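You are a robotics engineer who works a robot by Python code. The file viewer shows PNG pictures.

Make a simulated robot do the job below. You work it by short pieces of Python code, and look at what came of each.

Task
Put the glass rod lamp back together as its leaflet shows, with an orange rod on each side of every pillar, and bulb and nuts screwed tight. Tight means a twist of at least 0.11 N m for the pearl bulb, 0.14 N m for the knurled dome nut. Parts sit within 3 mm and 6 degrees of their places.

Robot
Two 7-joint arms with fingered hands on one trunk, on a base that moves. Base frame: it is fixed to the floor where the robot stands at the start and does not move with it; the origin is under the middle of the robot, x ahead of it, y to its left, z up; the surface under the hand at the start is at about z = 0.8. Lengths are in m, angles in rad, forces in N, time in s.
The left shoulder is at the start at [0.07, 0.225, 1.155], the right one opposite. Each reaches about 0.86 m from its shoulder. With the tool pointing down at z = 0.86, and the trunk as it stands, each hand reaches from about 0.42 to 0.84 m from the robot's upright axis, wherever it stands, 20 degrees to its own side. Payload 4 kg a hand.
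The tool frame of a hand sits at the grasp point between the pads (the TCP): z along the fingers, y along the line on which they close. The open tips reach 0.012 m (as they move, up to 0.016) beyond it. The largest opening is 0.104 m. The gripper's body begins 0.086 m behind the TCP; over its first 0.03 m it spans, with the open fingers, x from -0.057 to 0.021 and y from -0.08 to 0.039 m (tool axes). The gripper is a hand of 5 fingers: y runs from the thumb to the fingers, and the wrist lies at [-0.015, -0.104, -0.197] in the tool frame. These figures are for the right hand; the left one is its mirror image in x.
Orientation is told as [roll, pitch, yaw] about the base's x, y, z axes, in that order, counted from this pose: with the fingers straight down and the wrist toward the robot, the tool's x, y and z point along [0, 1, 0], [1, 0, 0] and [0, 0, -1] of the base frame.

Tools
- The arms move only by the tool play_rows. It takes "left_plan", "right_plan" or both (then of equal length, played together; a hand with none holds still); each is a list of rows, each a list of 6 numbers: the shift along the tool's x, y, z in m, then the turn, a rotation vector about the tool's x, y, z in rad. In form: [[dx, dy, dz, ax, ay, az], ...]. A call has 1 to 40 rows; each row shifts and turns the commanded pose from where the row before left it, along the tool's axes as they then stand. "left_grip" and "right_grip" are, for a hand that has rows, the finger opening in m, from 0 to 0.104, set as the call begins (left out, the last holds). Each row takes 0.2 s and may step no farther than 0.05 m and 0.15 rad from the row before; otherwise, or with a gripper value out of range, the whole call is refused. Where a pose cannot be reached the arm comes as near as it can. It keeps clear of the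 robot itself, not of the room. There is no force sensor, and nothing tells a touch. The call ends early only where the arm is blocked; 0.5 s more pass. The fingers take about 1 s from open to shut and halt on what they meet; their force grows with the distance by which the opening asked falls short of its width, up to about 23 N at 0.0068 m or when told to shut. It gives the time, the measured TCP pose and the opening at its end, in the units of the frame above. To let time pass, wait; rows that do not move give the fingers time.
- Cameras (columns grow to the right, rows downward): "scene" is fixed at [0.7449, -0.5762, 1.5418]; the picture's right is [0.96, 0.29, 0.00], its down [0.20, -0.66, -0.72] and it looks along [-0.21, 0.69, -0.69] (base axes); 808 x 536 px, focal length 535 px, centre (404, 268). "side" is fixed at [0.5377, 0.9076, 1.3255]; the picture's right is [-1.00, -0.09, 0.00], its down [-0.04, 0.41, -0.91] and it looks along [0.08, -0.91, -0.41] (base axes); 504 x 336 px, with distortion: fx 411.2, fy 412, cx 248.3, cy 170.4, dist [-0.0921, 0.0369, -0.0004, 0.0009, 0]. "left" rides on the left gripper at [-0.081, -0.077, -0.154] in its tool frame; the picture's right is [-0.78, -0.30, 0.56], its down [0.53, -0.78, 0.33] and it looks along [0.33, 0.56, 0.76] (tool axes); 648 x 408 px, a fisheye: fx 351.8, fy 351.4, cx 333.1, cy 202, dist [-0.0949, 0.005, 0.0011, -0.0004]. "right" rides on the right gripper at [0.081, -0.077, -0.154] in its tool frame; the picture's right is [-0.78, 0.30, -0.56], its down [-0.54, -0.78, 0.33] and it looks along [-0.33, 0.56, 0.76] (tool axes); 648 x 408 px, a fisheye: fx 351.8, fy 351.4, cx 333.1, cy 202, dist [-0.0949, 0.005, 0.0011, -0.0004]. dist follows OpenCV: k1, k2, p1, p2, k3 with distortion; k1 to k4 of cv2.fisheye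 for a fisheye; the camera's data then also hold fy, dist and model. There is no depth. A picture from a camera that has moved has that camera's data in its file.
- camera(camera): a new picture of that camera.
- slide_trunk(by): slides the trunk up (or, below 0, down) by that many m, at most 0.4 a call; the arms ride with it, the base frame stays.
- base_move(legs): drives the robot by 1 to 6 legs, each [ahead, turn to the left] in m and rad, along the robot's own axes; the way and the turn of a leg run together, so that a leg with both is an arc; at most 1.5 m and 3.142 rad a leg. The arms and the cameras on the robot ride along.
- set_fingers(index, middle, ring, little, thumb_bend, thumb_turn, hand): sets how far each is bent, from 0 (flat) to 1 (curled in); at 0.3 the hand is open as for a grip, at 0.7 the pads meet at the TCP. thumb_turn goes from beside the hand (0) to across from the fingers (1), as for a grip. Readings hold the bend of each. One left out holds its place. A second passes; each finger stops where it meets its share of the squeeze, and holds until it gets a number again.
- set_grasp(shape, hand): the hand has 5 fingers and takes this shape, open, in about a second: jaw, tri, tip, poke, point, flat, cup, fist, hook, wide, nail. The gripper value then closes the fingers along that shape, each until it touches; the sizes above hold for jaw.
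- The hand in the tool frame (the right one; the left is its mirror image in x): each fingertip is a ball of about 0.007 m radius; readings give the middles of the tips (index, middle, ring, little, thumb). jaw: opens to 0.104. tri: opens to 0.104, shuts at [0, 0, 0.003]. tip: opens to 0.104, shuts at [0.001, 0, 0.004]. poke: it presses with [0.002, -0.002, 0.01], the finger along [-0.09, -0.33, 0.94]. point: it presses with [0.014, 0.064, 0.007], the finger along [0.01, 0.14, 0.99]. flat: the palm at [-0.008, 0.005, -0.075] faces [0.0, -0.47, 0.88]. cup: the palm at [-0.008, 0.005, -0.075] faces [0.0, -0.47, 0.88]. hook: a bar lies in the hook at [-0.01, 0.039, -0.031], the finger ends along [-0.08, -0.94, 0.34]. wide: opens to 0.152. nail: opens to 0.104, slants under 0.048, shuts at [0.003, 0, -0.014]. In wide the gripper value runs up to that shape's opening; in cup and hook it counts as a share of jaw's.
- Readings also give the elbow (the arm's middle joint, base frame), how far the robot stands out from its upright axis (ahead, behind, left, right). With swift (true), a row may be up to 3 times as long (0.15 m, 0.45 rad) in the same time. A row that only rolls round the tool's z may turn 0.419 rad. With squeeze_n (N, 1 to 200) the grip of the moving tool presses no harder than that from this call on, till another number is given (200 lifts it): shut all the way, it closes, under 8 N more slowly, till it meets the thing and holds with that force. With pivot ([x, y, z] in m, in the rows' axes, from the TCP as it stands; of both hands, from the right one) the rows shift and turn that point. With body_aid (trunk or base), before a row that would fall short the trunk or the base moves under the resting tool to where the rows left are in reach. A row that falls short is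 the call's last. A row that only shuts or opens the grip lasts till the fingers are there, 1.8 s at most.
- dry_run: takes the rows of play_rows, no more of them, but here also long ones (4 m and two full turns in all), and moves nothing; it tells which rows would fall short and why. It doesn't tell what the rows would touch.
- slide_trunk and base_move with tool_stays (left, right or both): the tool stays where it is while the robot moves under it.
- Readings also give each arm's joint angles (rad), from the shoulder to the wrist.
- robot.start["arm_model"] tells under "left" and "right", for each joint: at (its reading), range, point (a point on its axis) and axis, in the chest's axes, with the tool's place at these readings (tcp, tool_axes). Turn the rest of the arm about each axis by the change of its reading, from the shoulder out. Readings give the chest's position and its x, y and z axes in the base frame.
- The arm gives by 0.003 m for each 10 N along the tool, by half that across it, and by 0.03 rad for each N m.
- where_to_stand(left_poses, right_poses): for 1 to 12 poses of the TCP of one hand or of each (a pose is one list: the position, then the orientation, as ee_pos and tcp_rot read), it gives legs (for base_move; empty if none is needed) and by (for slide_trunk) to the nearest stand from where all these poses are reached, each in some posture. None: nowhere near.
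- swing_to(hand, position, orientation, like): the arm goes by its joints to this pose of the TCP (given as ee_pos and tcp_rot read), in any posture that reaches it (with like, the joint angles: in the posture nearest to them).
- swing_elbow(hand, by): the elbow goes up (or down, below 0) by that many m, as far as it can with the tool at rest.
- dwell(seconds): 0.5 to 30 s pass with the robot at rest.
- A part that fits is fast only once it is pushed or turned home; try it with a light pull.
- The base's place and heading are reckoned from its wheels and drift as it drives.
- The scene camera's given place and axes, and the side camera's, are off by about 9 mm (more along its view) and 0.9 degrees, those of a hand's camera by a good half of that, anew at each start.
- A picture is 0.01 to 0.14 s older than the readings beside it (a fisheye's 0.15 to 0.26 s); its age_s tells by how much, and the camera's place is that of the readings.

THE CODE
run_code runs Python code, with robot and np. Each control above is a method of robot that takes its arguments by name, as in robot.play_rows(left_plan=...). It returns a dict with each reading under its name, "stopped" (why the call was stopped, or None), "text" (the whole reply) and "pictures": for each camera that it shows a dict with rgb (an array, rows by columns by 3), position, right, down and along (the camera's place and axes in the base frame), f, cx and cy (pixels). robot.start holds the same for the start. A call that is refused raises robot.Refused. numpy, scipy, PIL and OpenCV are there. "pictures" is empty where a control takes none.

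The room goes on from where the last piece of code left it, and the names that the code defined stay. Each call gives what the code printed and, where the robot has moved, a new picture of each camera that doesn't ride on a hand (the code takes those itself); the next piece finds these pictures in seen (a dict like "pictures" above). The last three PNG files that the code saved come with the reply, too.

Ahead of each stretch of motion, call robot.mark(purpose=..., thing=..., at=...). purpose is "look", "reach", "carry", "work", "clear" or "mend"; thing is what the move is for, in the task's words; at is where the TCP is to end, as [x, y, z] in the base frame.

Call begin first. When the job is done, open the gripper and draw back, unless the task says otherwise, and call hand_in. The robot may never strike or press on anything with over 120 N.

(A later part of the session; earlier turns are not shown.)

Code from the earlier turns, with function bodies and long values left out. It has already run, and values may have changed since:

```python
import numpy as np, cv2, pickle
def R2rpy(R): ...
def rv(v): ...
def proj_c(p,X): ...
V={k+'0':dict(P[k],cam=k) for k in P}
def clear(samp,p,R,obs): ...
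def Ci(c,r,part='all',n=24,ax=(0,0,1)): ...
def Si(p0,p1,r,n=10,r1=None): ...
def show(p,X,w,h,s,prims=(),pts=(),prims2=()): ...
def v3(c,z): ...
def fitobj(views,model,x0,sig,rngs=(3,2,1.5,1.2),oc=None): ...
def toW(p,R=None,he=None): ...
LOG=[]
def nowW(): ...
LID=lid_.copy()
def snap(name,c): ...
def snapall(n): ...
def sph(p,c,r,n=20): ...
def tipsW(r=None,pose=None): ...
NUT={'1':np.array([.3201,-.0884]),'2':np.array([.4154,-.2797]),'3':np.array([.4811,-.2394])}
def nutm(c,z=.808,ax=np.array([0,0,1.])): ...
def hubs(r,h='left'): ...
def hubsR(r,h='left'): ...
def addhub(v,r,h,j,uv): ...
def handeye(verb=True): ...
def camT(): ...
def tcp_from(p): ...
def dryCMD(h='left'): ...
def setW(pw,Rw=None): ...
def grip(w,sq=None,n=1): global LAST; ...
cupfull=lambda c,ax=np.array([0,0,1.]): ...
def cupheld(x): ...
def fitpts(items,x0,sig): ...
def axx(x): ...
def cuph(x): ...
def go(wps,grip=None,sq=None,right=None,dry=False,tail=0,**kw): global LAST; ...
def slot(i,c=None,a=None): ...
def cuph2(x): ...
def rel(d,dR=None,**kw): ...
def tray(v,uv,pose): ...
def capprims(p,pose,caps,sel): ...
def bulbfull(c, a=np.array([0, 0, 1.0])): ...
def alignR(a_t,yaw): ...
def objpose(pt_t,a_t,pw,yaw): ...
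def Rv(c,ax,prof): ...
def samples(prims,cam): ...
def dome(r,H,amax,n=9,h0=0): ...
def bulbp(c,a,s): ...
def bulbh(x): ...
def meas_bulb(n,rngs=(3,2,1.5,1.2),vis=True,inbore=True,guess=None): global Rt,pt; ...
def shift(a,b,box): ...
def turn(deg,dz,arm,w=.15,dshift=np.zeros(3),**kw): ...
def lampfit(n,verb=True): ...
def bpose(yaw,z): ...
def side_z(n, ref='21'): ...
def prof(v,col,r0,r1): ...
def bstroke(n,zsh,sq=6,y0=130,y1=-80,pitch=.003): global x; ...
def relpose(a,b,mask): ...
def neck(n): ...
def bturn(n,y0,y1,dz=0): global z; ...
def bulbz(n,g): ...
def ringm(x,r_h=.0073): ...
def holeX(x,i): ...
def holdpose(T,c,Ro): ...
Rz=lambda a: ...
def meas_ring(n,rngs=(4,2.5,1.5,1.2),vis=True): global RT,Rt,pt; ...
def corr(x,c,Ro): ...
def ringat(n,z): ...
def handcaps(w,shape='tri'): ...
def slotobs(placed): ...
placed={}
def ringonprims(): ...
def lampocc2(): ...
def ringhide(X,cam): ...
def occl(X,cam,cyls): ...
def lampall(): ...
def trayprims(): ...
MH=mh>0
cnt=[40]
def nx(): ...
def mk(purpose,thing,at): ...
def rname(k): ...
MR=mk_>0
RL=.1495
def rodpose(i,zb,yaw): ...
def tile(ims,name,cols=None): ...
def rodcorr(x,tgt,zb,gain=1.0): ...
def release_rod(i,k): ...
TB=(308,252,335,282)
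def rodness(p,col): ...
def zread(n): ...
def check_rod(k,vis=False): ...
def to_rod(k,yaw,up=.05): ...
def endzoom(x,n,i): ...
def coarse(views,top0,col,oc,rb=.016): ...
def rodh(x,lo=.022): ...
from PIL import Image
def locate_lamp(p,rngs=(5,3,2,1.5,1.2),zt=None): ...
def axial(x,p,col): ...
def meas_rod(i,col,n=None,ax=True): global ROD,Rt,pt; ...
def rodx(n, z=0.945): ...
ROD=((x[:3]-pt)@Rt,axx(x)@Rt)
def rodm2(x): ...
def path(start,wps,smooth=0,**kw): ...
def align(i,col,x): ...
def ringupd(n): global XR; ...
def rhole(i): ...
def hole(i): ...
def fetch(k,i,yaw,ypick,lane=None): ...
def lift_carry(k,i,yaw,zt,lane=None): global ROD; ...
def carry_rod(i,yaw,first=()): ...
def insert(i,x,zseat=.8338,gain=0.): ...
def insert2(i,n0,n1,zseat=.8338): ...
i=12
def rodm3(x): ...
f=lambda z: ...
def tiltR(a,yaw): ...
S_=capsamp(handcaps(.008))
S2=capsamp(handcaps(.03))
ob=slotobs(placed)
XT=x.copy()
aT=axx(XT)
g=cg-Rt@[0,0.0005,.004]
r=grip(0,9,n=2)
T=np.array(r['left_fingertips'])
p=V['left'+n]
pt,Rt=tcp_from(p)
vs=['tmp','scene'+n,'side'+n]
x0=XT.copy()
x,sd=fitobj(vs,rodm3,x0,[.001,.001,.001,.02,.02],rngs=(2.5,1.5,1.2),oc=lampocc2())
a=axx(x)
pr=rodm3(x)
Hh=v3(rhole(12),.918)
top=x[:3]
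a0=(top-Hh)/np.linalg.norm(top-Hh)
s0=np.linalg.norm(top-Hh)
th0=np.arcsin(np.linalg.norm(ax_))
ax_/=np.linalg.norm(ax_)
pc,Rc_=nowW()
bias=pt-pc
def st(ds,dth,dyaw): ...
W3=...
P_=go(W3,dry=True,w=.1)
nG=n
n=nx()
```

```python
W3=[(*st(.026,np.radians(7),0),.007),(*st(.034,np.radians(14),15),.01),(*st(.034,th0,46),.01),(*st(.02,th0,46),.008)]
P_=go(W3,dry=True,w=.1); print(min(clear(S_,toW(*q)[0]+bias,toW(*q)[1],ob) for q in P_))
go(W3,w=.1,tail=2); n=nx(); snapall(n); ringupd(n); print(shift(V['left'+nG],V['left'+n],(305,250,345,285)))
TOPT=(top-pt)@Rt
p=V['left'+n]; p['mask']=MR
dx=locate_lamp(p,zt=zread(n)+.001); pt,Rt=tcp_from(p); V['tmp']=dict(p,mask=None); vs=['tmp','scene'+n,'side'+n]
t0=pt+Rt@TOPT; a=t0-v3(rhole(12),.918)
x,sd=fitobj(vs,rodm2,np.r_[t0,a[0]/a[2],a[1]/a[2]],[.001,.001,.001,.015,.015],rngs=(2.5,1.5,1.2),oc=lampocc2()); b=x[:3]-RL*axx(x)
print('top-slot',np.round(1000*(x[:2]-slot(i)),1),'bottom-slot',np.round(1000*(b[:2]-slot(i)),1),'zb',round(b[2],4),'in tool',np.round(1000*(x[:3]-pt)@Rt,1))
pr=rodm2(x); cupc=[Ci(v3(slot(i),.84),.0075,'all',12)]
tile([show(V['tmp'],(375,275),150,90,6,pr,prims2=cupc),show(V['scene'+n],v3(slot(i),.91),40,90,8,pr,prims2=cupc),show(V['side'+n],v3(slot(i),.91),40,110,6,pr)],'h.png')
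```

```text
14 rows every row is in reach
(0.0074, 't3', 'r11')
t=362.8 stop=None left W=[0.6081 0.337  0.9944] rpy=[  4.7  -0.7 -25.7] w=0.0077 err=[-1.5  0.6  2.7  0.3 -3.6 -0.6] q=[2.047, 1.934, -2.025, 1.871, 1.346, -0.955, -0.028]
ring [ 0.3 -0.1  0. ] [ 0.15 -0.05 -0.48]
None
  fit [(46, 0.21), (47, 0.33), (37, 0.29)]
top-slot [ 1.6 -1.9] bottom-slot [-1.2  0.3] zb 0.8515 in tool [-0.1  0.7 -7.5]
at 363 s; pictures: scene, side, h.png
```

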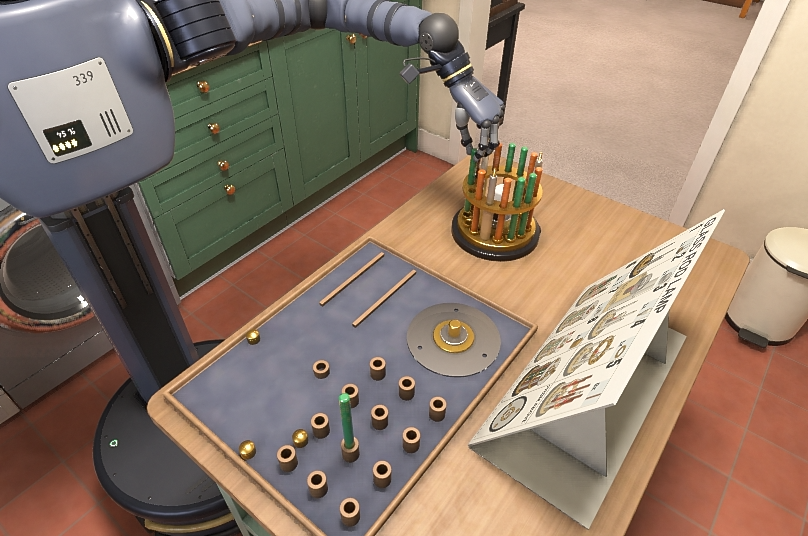

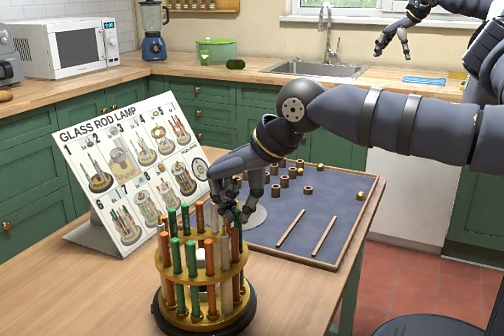

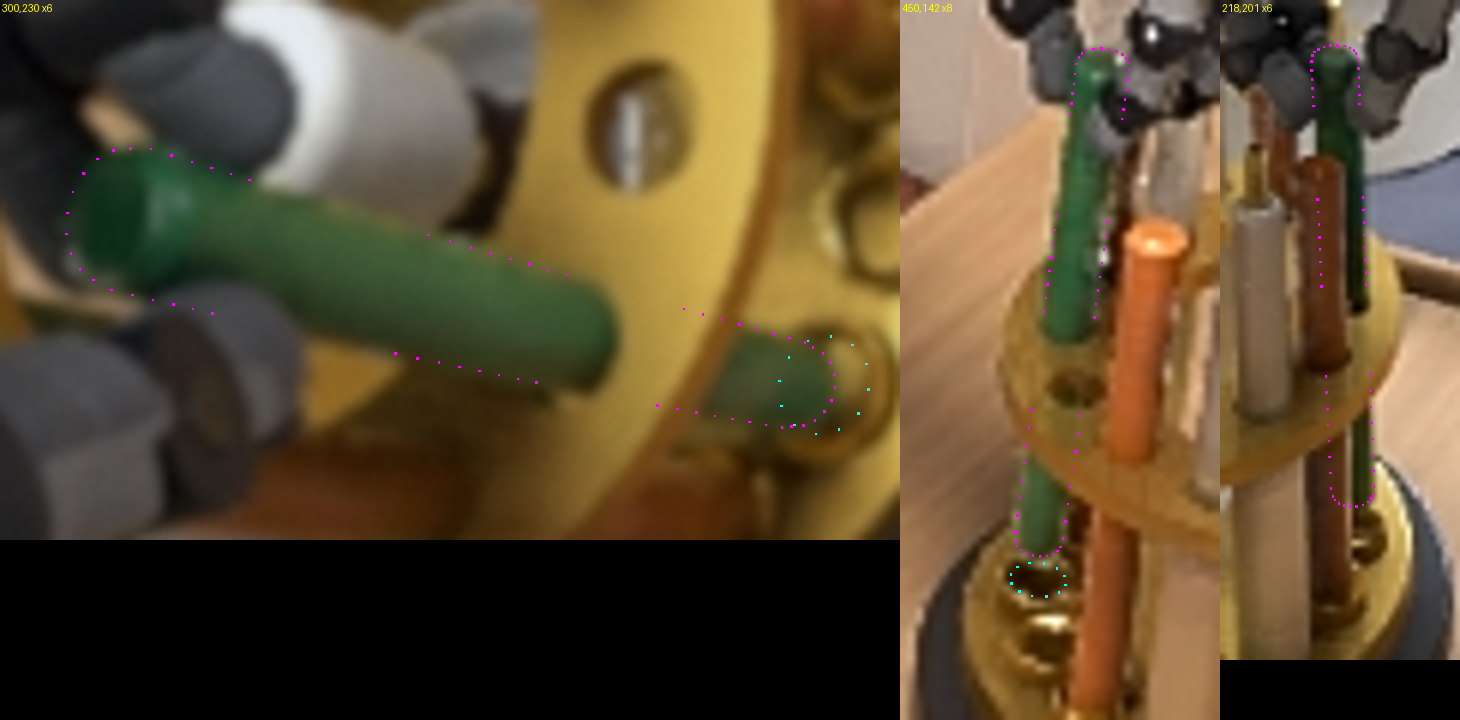

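```python
pc,Rc_=nowW(); nG=n; mk('mend',rname('G20'),v3(slot(12),.977))
go([(pc+[-.0007,.0008,-.008],Rc_,.004),(pc+[-.0007,.0008,-.0155],Rc_,.0025)],tail=1); n=nx(); snapall(n)
print(shift(V['left'+nG],V['left'+n],(312,252,345,282)))
p=V['left'+n]; p['mask']=MR; dx=locate_lamp(p,zt=zread(n)+.001); pt,Rt=tcp_from(p)
vert=[Si(v3(slot(i),.842),v3(slot(i),.98),.0064,20),Ci(v3(slot(i),.9825),.006,'all',10)]
tile([show(p,(375,275),150,90,6,vert,prims2=cupc),show(V['scene'+n],v3(slot(i),.91),40,90,8,vert,prims2=cupc),show(V['side'+n],v3(slot(i),.91),40,110,6,vert)],'h.png')
```

```text
t=364.7 stop=None left W=[0.6075 0.3388 0.978 ] rpy=[  5.   -0.6 -25.8] w=0.0077 err=[-1.4  1.6  1.8  4.7 -3.5 -2.6] q=[2.068, 1.943, -2.087, 1.862, 1.325, -0.916, -0.031]
(array([0.65, 1.15]), 0.899)
at 365 s; pictures: scene, side, h.png
```

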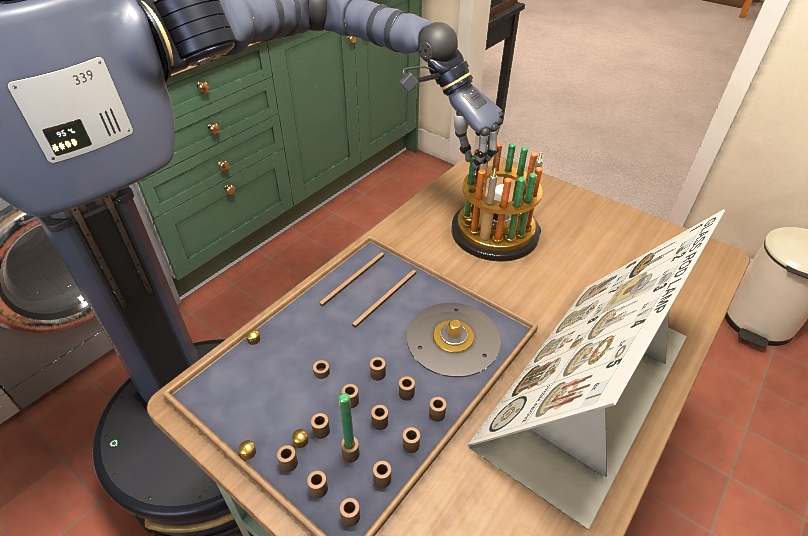

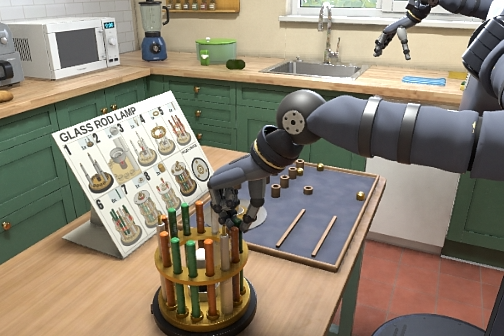

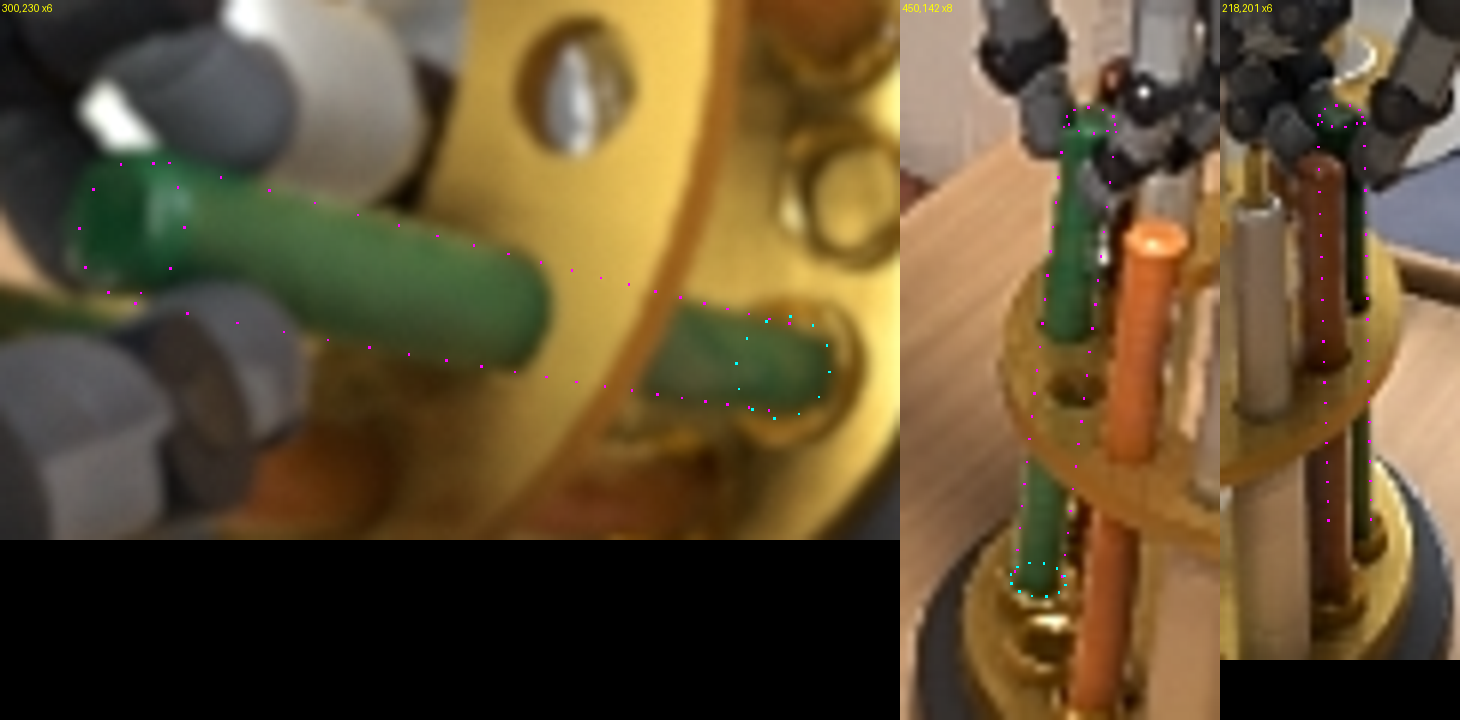

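```python
print(clear(S2,pt,Rt,ob))
release_rod(12,'G20')
x,b=fetch('G21',13,29,-5,lane=[0,.03,.085])
```

```text
(0.0104, 'i2', 'r14')
t=366.2 stop=None left W=[0.6074 0.3386 0.9784] rpy=[  5.   -0.7 -25.8] w=0.0313 err=[-1.5  1.4  2.2  3.8 -5.3 -2.6] q=[2.066, 1.943, -2.086, 1.862, 1.325, -0.916, -0.031]
  tips [[-0.0092, 0.0224, 0.0037], [0.0086, 0.022, 0.0049], [0.0257, -0.0073, -0.0568], [0.0361, -0.0083, -0.0614], [0.0006, -0.023, 0.0027]] [0.58, 0.59, 0.97, 0.96, 0.57, 1.0]
t=370.6 stop=None left W=[ 0.5614 -0.2362  0.9527] rpy=[-0.1 -0.2 -5.1] w=0.0314 err=[-1.1  0.   1.2 -1.5 -2.9 -1.9] q=[1.67, 0.236, -1.962, 1.515, 1.019, -1.307, 1.822]
  fit [(90, 0.26)]
G21 rod in tool [ 0.3 -1. ] TCP z 0.9527 0.9525 bias [-1.4 -0.4  1. ]
t=372.1 stop=None left W=[ 0.5616 -0.2361  0.9532] rpy=[-0.1 -0.2 -5.1] w=0.0064 err=[-0.9  0.1  1.7 -1.5 -2.9 -1.9] q=[1.67, 0.236, -1.96, 1.517, 1.019, -1.307, 1.822]
  tips [[-0.0093, 0.007, 0.0039], [0.0085, 0.0068, 0.0043], [0.0252, -0.0075, -0.0564], [0.0361, -0.0083, -0.0614], [0.0002, -0.0164, 0.0028]] [0.69, 0.7, 0.95, 0.96, 0.64, 1.0]
t=377.8 stop=None left W=[0.6128 0.3102 1.0712] rpy=[-0.2 -0.7 29. ] w=0.0039 err=[-2.6  0.3  0.9 -5.1  0.7  0.7] q=[2.147, 1.716, -1.969, 2.042, 0.946, -1.56, 1.251]
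ring [ 0.3 -0.1  0. ] [ 0.13 -0.12 -0.45]
  fit [(55, 0.21), (61, 0.25), (36, 0.24)]
cam corr [-0.6 -0.8 -0.  -0.2  0.5  0.3] top-slot [-2.1 -0.2] bottom-hole [-3.3 -3.2] zb 0.9276 in tool [ 2.  -0.2 -5.7] [0.46 1.64] bias [-2.1 -0.4  1.1]
at 378 s; pictures: scene, side, h.png, e.png
```

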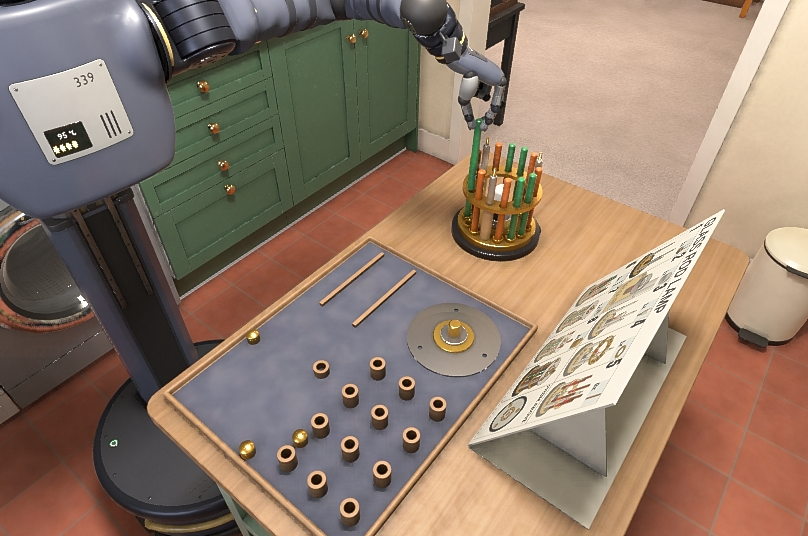

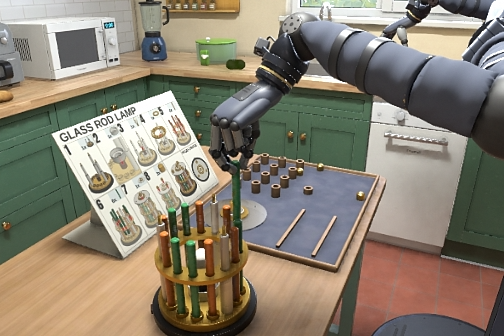

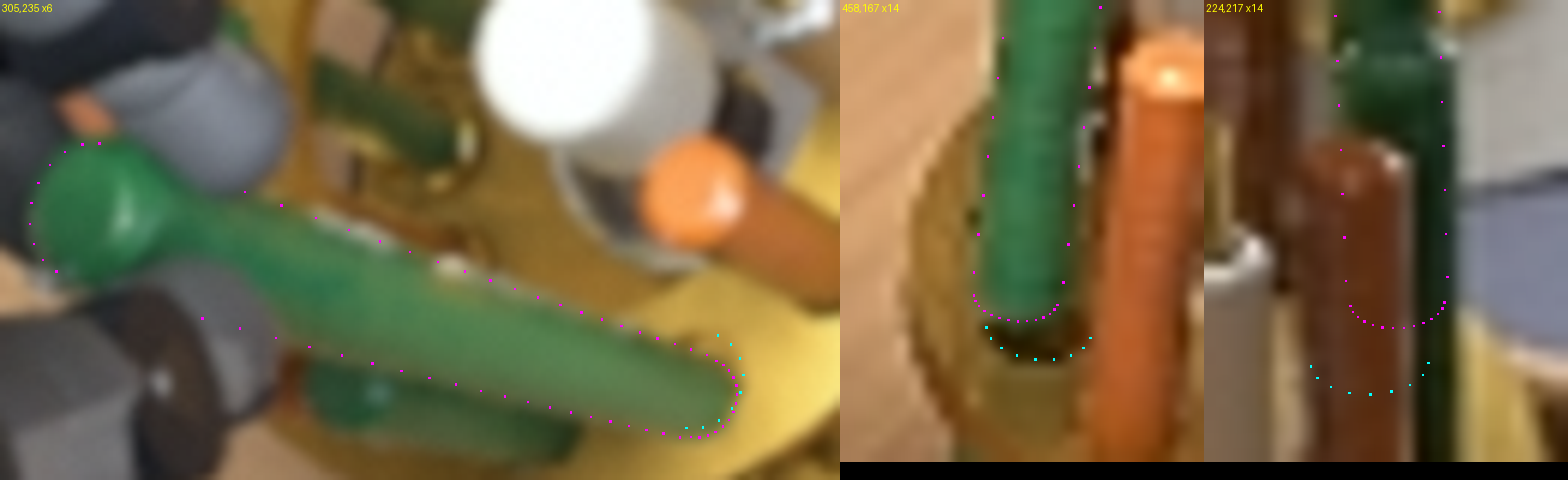

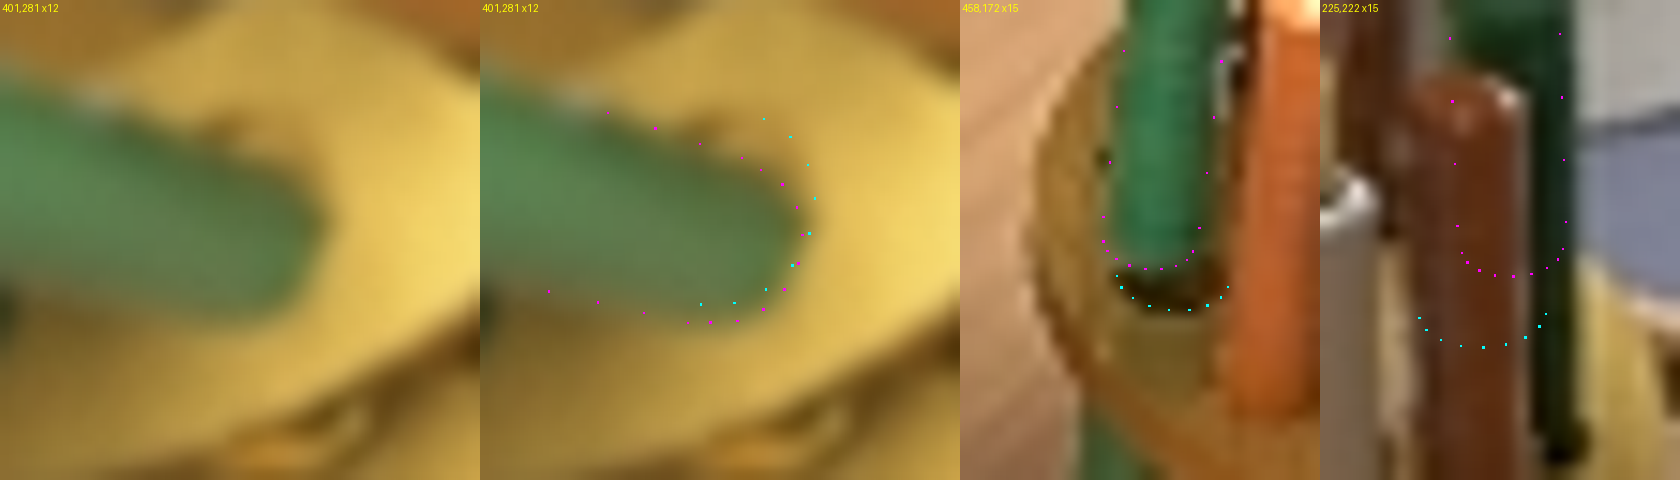

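```python
n0=str(cnt[0]); dz=(pt[2]-zread(n0))*.5
go([(*rodcorr(x,hole(13),.9248+dz,0.),)],n=6,tail=4)
x,b=meas_rod(13,'G',ax=False); endzoom(x,str(cnt[0]),13); print('rod in hand',shift(V['left'+n0],V['left'+str(cnt[0])],(345,266,400,296)))
```

```text
t=379.9 stop=None left W=[0.6153 0.313  1.0675] rpy=[-0.2 -0.6 29.2] w=0.0038 err=[-3.4 -0.1 -0.4 -5.6  1.6  2.7] q=[2.14, 1.716, -1.972, 2.026, 0.944, -1.545, 1.244]
  fit [(52, 0.23), (55, 0.18), (37, 0.27)]
cam corr [-0.6  0.2  0.   0.2  0.6  0.2] top-slot [1.4 2.7] bottom-hole [ 1.1 -0.7] zb 0.9247 in tool [ 1.8  0.1 -5.4] [0.75 1.48] bias [-2.3 -0.7  0.9]
rod in hand (array([3.18, 0.04]), 0.749)
at 380 s; pictures: scene, side, h.png, e.png
```

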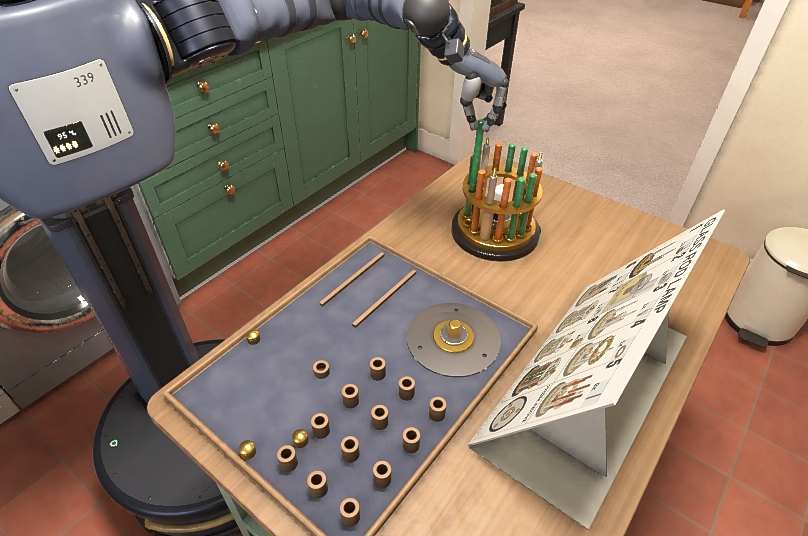

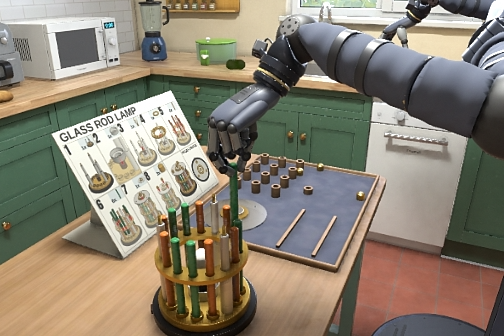

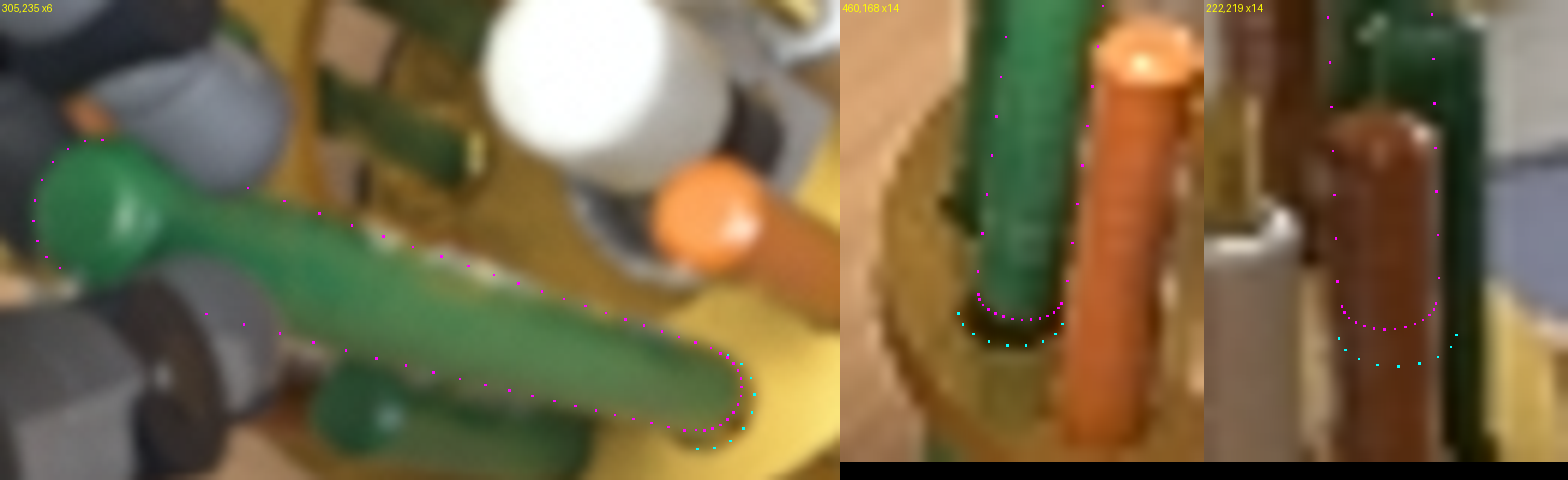

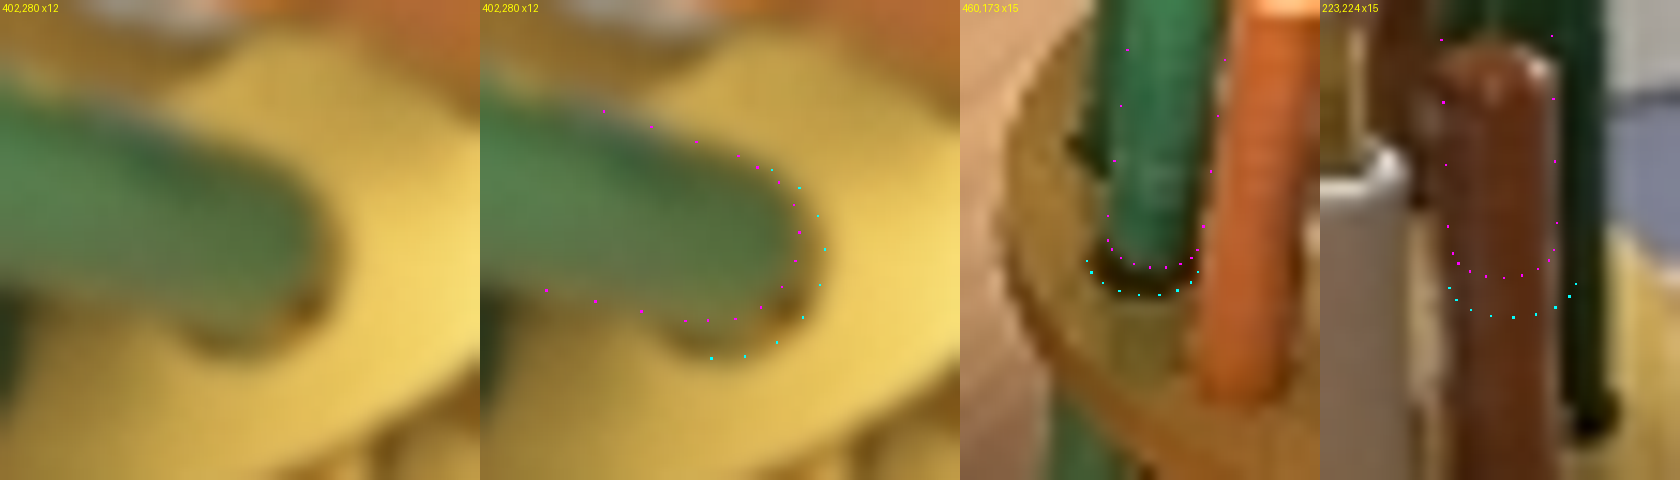

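```python
n0=str(cnt[0]); pc,Rc_=nowW(); ez0=LOG[-1][1][2]
go([(pc+[-.0007,.0006,-.002],Rc_,.0012),(pc+[-.0007,.0006,-.0085],Rc_,.003)],tail=2); n1=nx(); snapall(n1)
print(shift(V['left'+n0],V['left'+n1],TB),ez0,LOG[-1][1][2])
tile([show(V['left'+k],(420,295),44,44,10) for k in (n0,n1)]+[show(V['scene'+k],v3(slot(13),.925),24,30,15) for k in (n0,n1)],'i.png')
```

```text
t=381.4 stop=None left W=[0.6153 0.3158 1.06  ] rpy=[-0.4 -0.6 29.2] w=0.0038 err=[-2.7  2.1  0.5 -7.4  0.6  2.7] q=[2.124, 1.724, -1.983, 2.032, 0.93, -1.524, 1.255]
(array([ 0.13, -0.32]), 0.966) -0.0004242859013821043 0.0005463263523890483
at 381 s; pictures: scene, side, i.png
```

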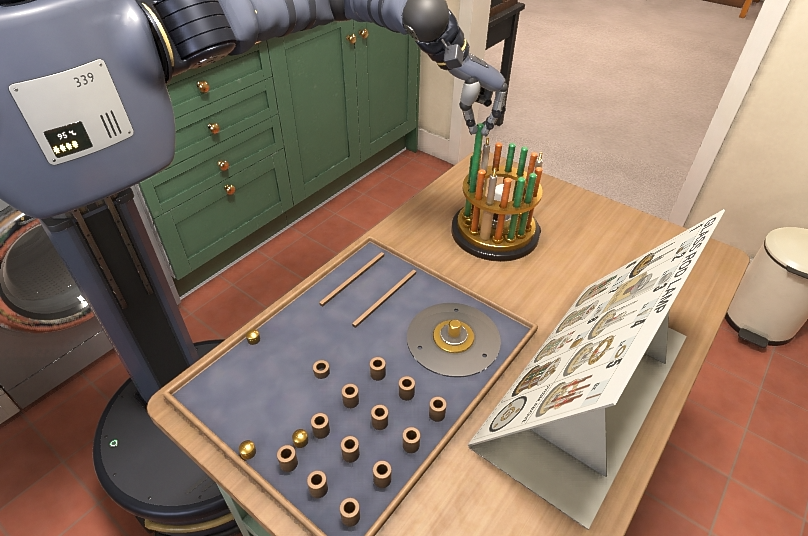

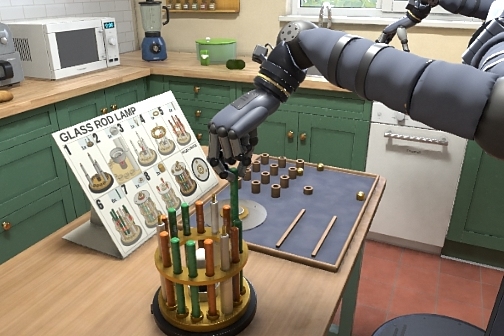

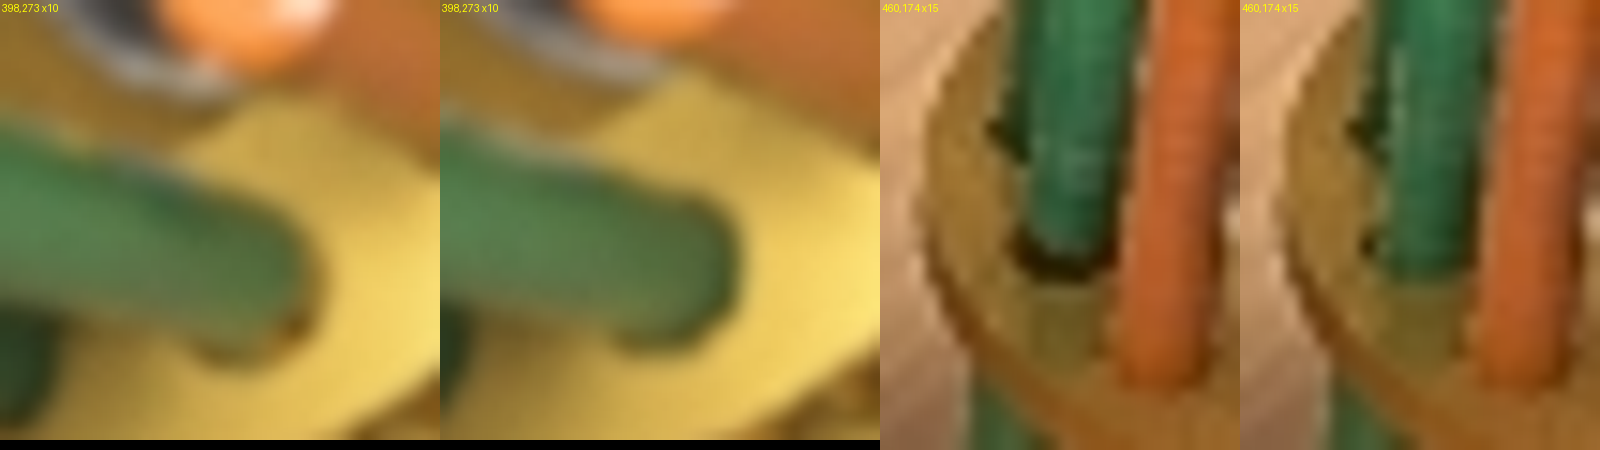

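```python
i=13
p=V['left'+n1]; p['mask']=MR; locate_lamp(p,zt=zread(n1)+.001); p1,R1=tcp_from(p); top=p1+R1@ROD[0]; e=hole(i)*.7+slot(i)*.3-top[:2]
zb=(top[2]-p1[2]+zread(n1)-RL+.9165)/2; print('top-slot',np.round(-1000*e,1),'zb',round(zb,4))
pc,Rc_=nowW(); e=e*.9; R2=rv(np.cross([0,0,1.],np.r_[e,0])/.145)@Rc_; ob=slotobs(placed)
for dy in (-3,0,3): print(dy,clear(S_,p1+np.r_[e,.834-zb],rv([0,0,np.radians(dy)])@R2,ob))
go([(pc+np.r_[e,.895-zb],R2,.008),(pc+np.r_[e,.862-zb],R2,.016),(pc+np.r_[e,.849-zb],R2,.008)],tail=2); n=nx(); snapall(n)
p=V['left'+n]; p['mask']=MR
dx=locate_lamp(p,zt=zread(n)+.001); pt,Rt=tcp_from(p); V['tmp']=dict(p,mask=None); vs=['tmp','scene'+n,'side'+n]
t0=pt+Rt@ROD[0]; a=t0-v3(rhole(i),.918)
x,sd=fitobj(vs,rodm2,np.r_[t0,a[0]/a[2],a[1]/a[2]],[.001,.001,.001,.015,.015],rngs=(2.5,1.5,1.2),oc=lampocc2()); b=x[:3]-RL*axx(x)
print('top-slot',np.round(1000*(x[:2]-slot(i)),1),'bottom-slot',np.round(1000*(b[:2]-slot(i)),1),'zb',round(b[2],4),'in tool',np.round(1000*(x[:3]-pt)@Rt,1),clear(S_,pt-[0,0,.015],Rt,ob))
pr=rodm2(x); cupc=[Ci(v3(slot(i),.84),.0075,'all',12)]
tile([show(V['tmp'],(375,275),150,90,6,pr,prims2=cupc),show(V['scene'+n],v3(slot(i),.91),40,90,8,pr,prims2=cupc),show(V['side'+n],v3(slot(i),.91),40,110,6,pr)],'h.png')
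```

```text
top-slot [0.9 3.2] zb 0.9159
-3 (0.0024, 'i3', 'r14')
0 (0.0031, 'i3', 'r14')
3 (0.0038, 'i3', 'r14')
t=383.5 stop=None left W=[0.6145 0.3108 0.9914] rpy=[ 0.6 -2.1 28.9] w=0.0038 err=[-2.7  0.  -1.1 -1.3 -8.  -1.1] q=[1.99, 1.712, -2.093, 2.04, 0.798, -1.363, 1.405]
  fit [(39, 0.27), (48, 0.28), (16, 0.43)]
top-slot [0.6 0.2] bottom-slot [1.  1.1] zb 0.8492 in tool [ 1.2 -0.2 -6.2] (0.0035, 'i3', 'r14')
at 384 s; pictures: scene, side, h.png
```

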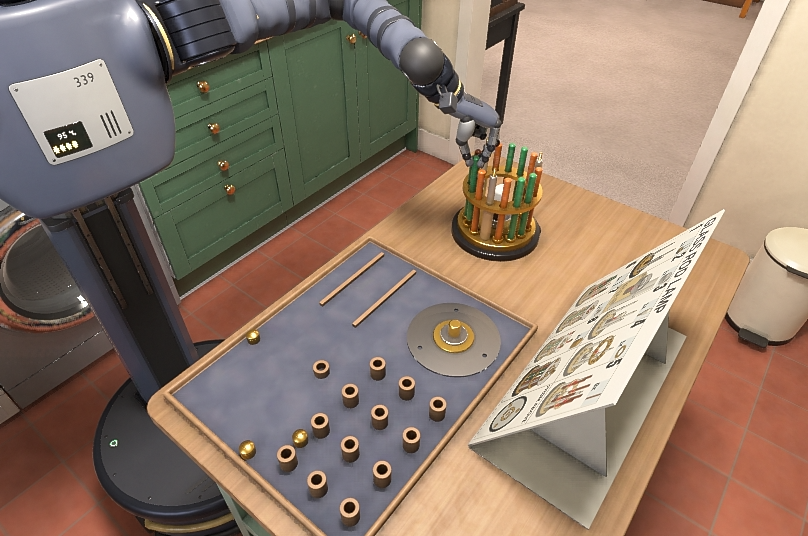

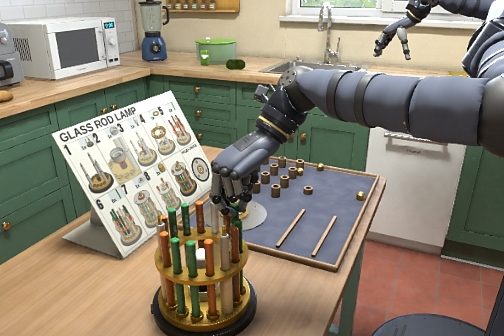

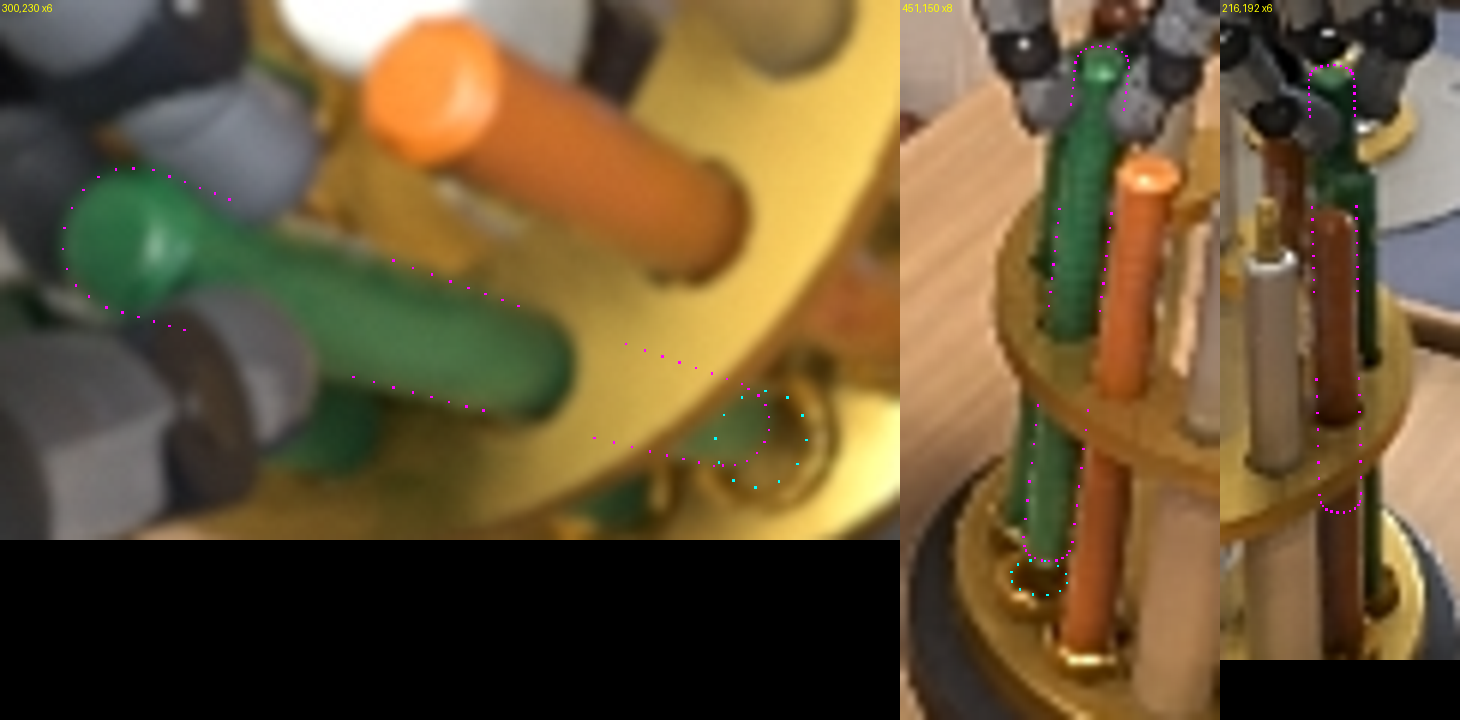

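```python
pc,Rc_=nowW(); nG=n
go([(pc+[-.0006,-.0005,-.006],Rc_,.003),(pc+[-.0006,-.0005,-.0135],Rc_,.0025)],tail=1); n=nx(); snapall(n)
print(shift(V['left'+nG],V['left'+n],(312,256,345,286)))
p=V['left'+n]; p['mask']=MR; dx=locate_lamp(p,zt=zread(n)+.001); pt,Rt=tcp_from(p)
vert=[Si(v3(slot(i),.842),v3(slot(i),.98),.0064,20),Ci(v3(slot(i),.9825),.006,'all',10)]
tile([show(p,(375,275),150,90,6,vert,prims2=cupc),show(V['scene'+n],v3(slot(i),.91),40,90,8,vert,prims2=cupc),show(V['side'+n],v3(slot(i),.91),40,110,6,vert)],'h.png')
```

```text
t=385.0 stop=None left W=[0.6146 0.313  0.9803] rpy=[ 0.6 -1.9 29.1] w=0.0041 err=[-2.   2.7  1.2 -2.8 -5.4  1.9] q=[1.965, 1.707, -2.114, 2.037, 0.777, -1.333, 1.436]
(array([-0.14, -0.07]), 0.96)
at 385 s; pictures: scene, side, h.png
```

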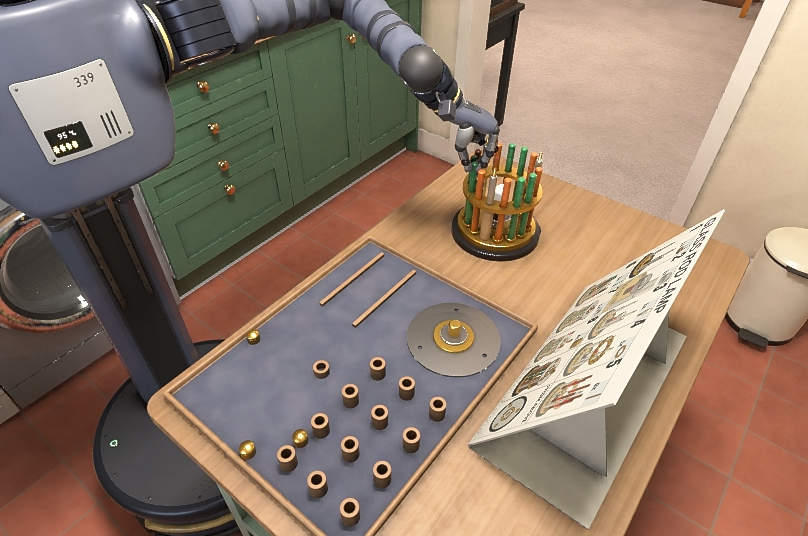

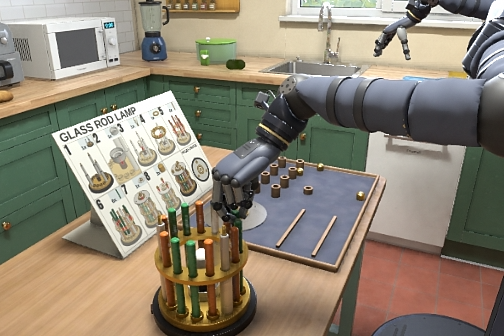

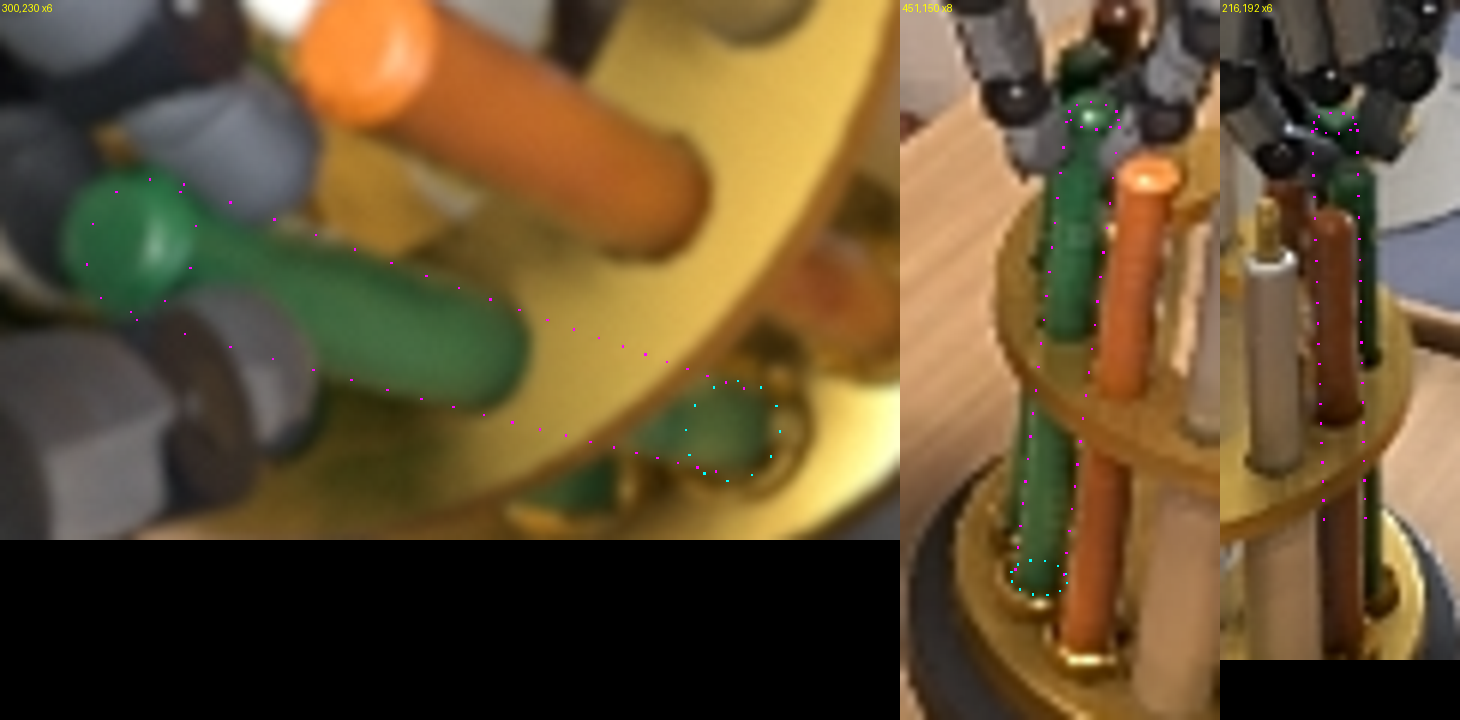

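```python
release_rod(13,'G21'); print(len(placed),sorted(placed))
print(LID,NUT)
p=V['left'+n]; ct,Rc=camT(); from PIL import ImageDraw
im=Image.fromarray(p['rgb']).resize((1296,816)); d=ImageDraw.Draw(im)
for a in range(0,360,15):
    X=np.array([[.064*np.sin(np.radians(a)),.064*np.cos(np.radians(a)),.029]]); uv=proj_c(p,(X-ct)@Rc)[0]*2; d.ellipse([uv[0]-8,uv[1]-8,uv[0]+8,uv[1]+8],outline='red'); d.text((uv[0]+9,uv[1]),str(a),fill='cyan')
im.save('l.png')
```

```text
t=386.7 stop=None left W=[0.6146 0.3129 0.9808] rpy=[ 0.6 -1.9 29. ] w=0.0294 err=[-2.   2.6  1.7 -2.3 -6.3 -0.1] q=[1.965, 1.707, -2.114, 2.037, 0.777, -1.333, 1.435]
  tips [[-0.0092, 0.022, 0.0032], [0.0084, 0.0217, 0.0037], [0.0248, -0.0072, -0.0566], [0.037, -0.0078, -0.062], [-0.0005, -0.0243, 0.0031]] [0.58, 0.58, 0.96, 0.97, 0.58, 1.0]
12 [1, 2, 3, 4, 6, 7, 8, 9, 11, 12, 13, 14]
[0.6529 0.0209 1.7278] {'1': array([ 0.3201, -0.0884]), '2': array([ 0.4154, -0.2797]), '3': array([ 0.4811, -0.2394])}
at 387 s; pictures: scene, side, l.png
```

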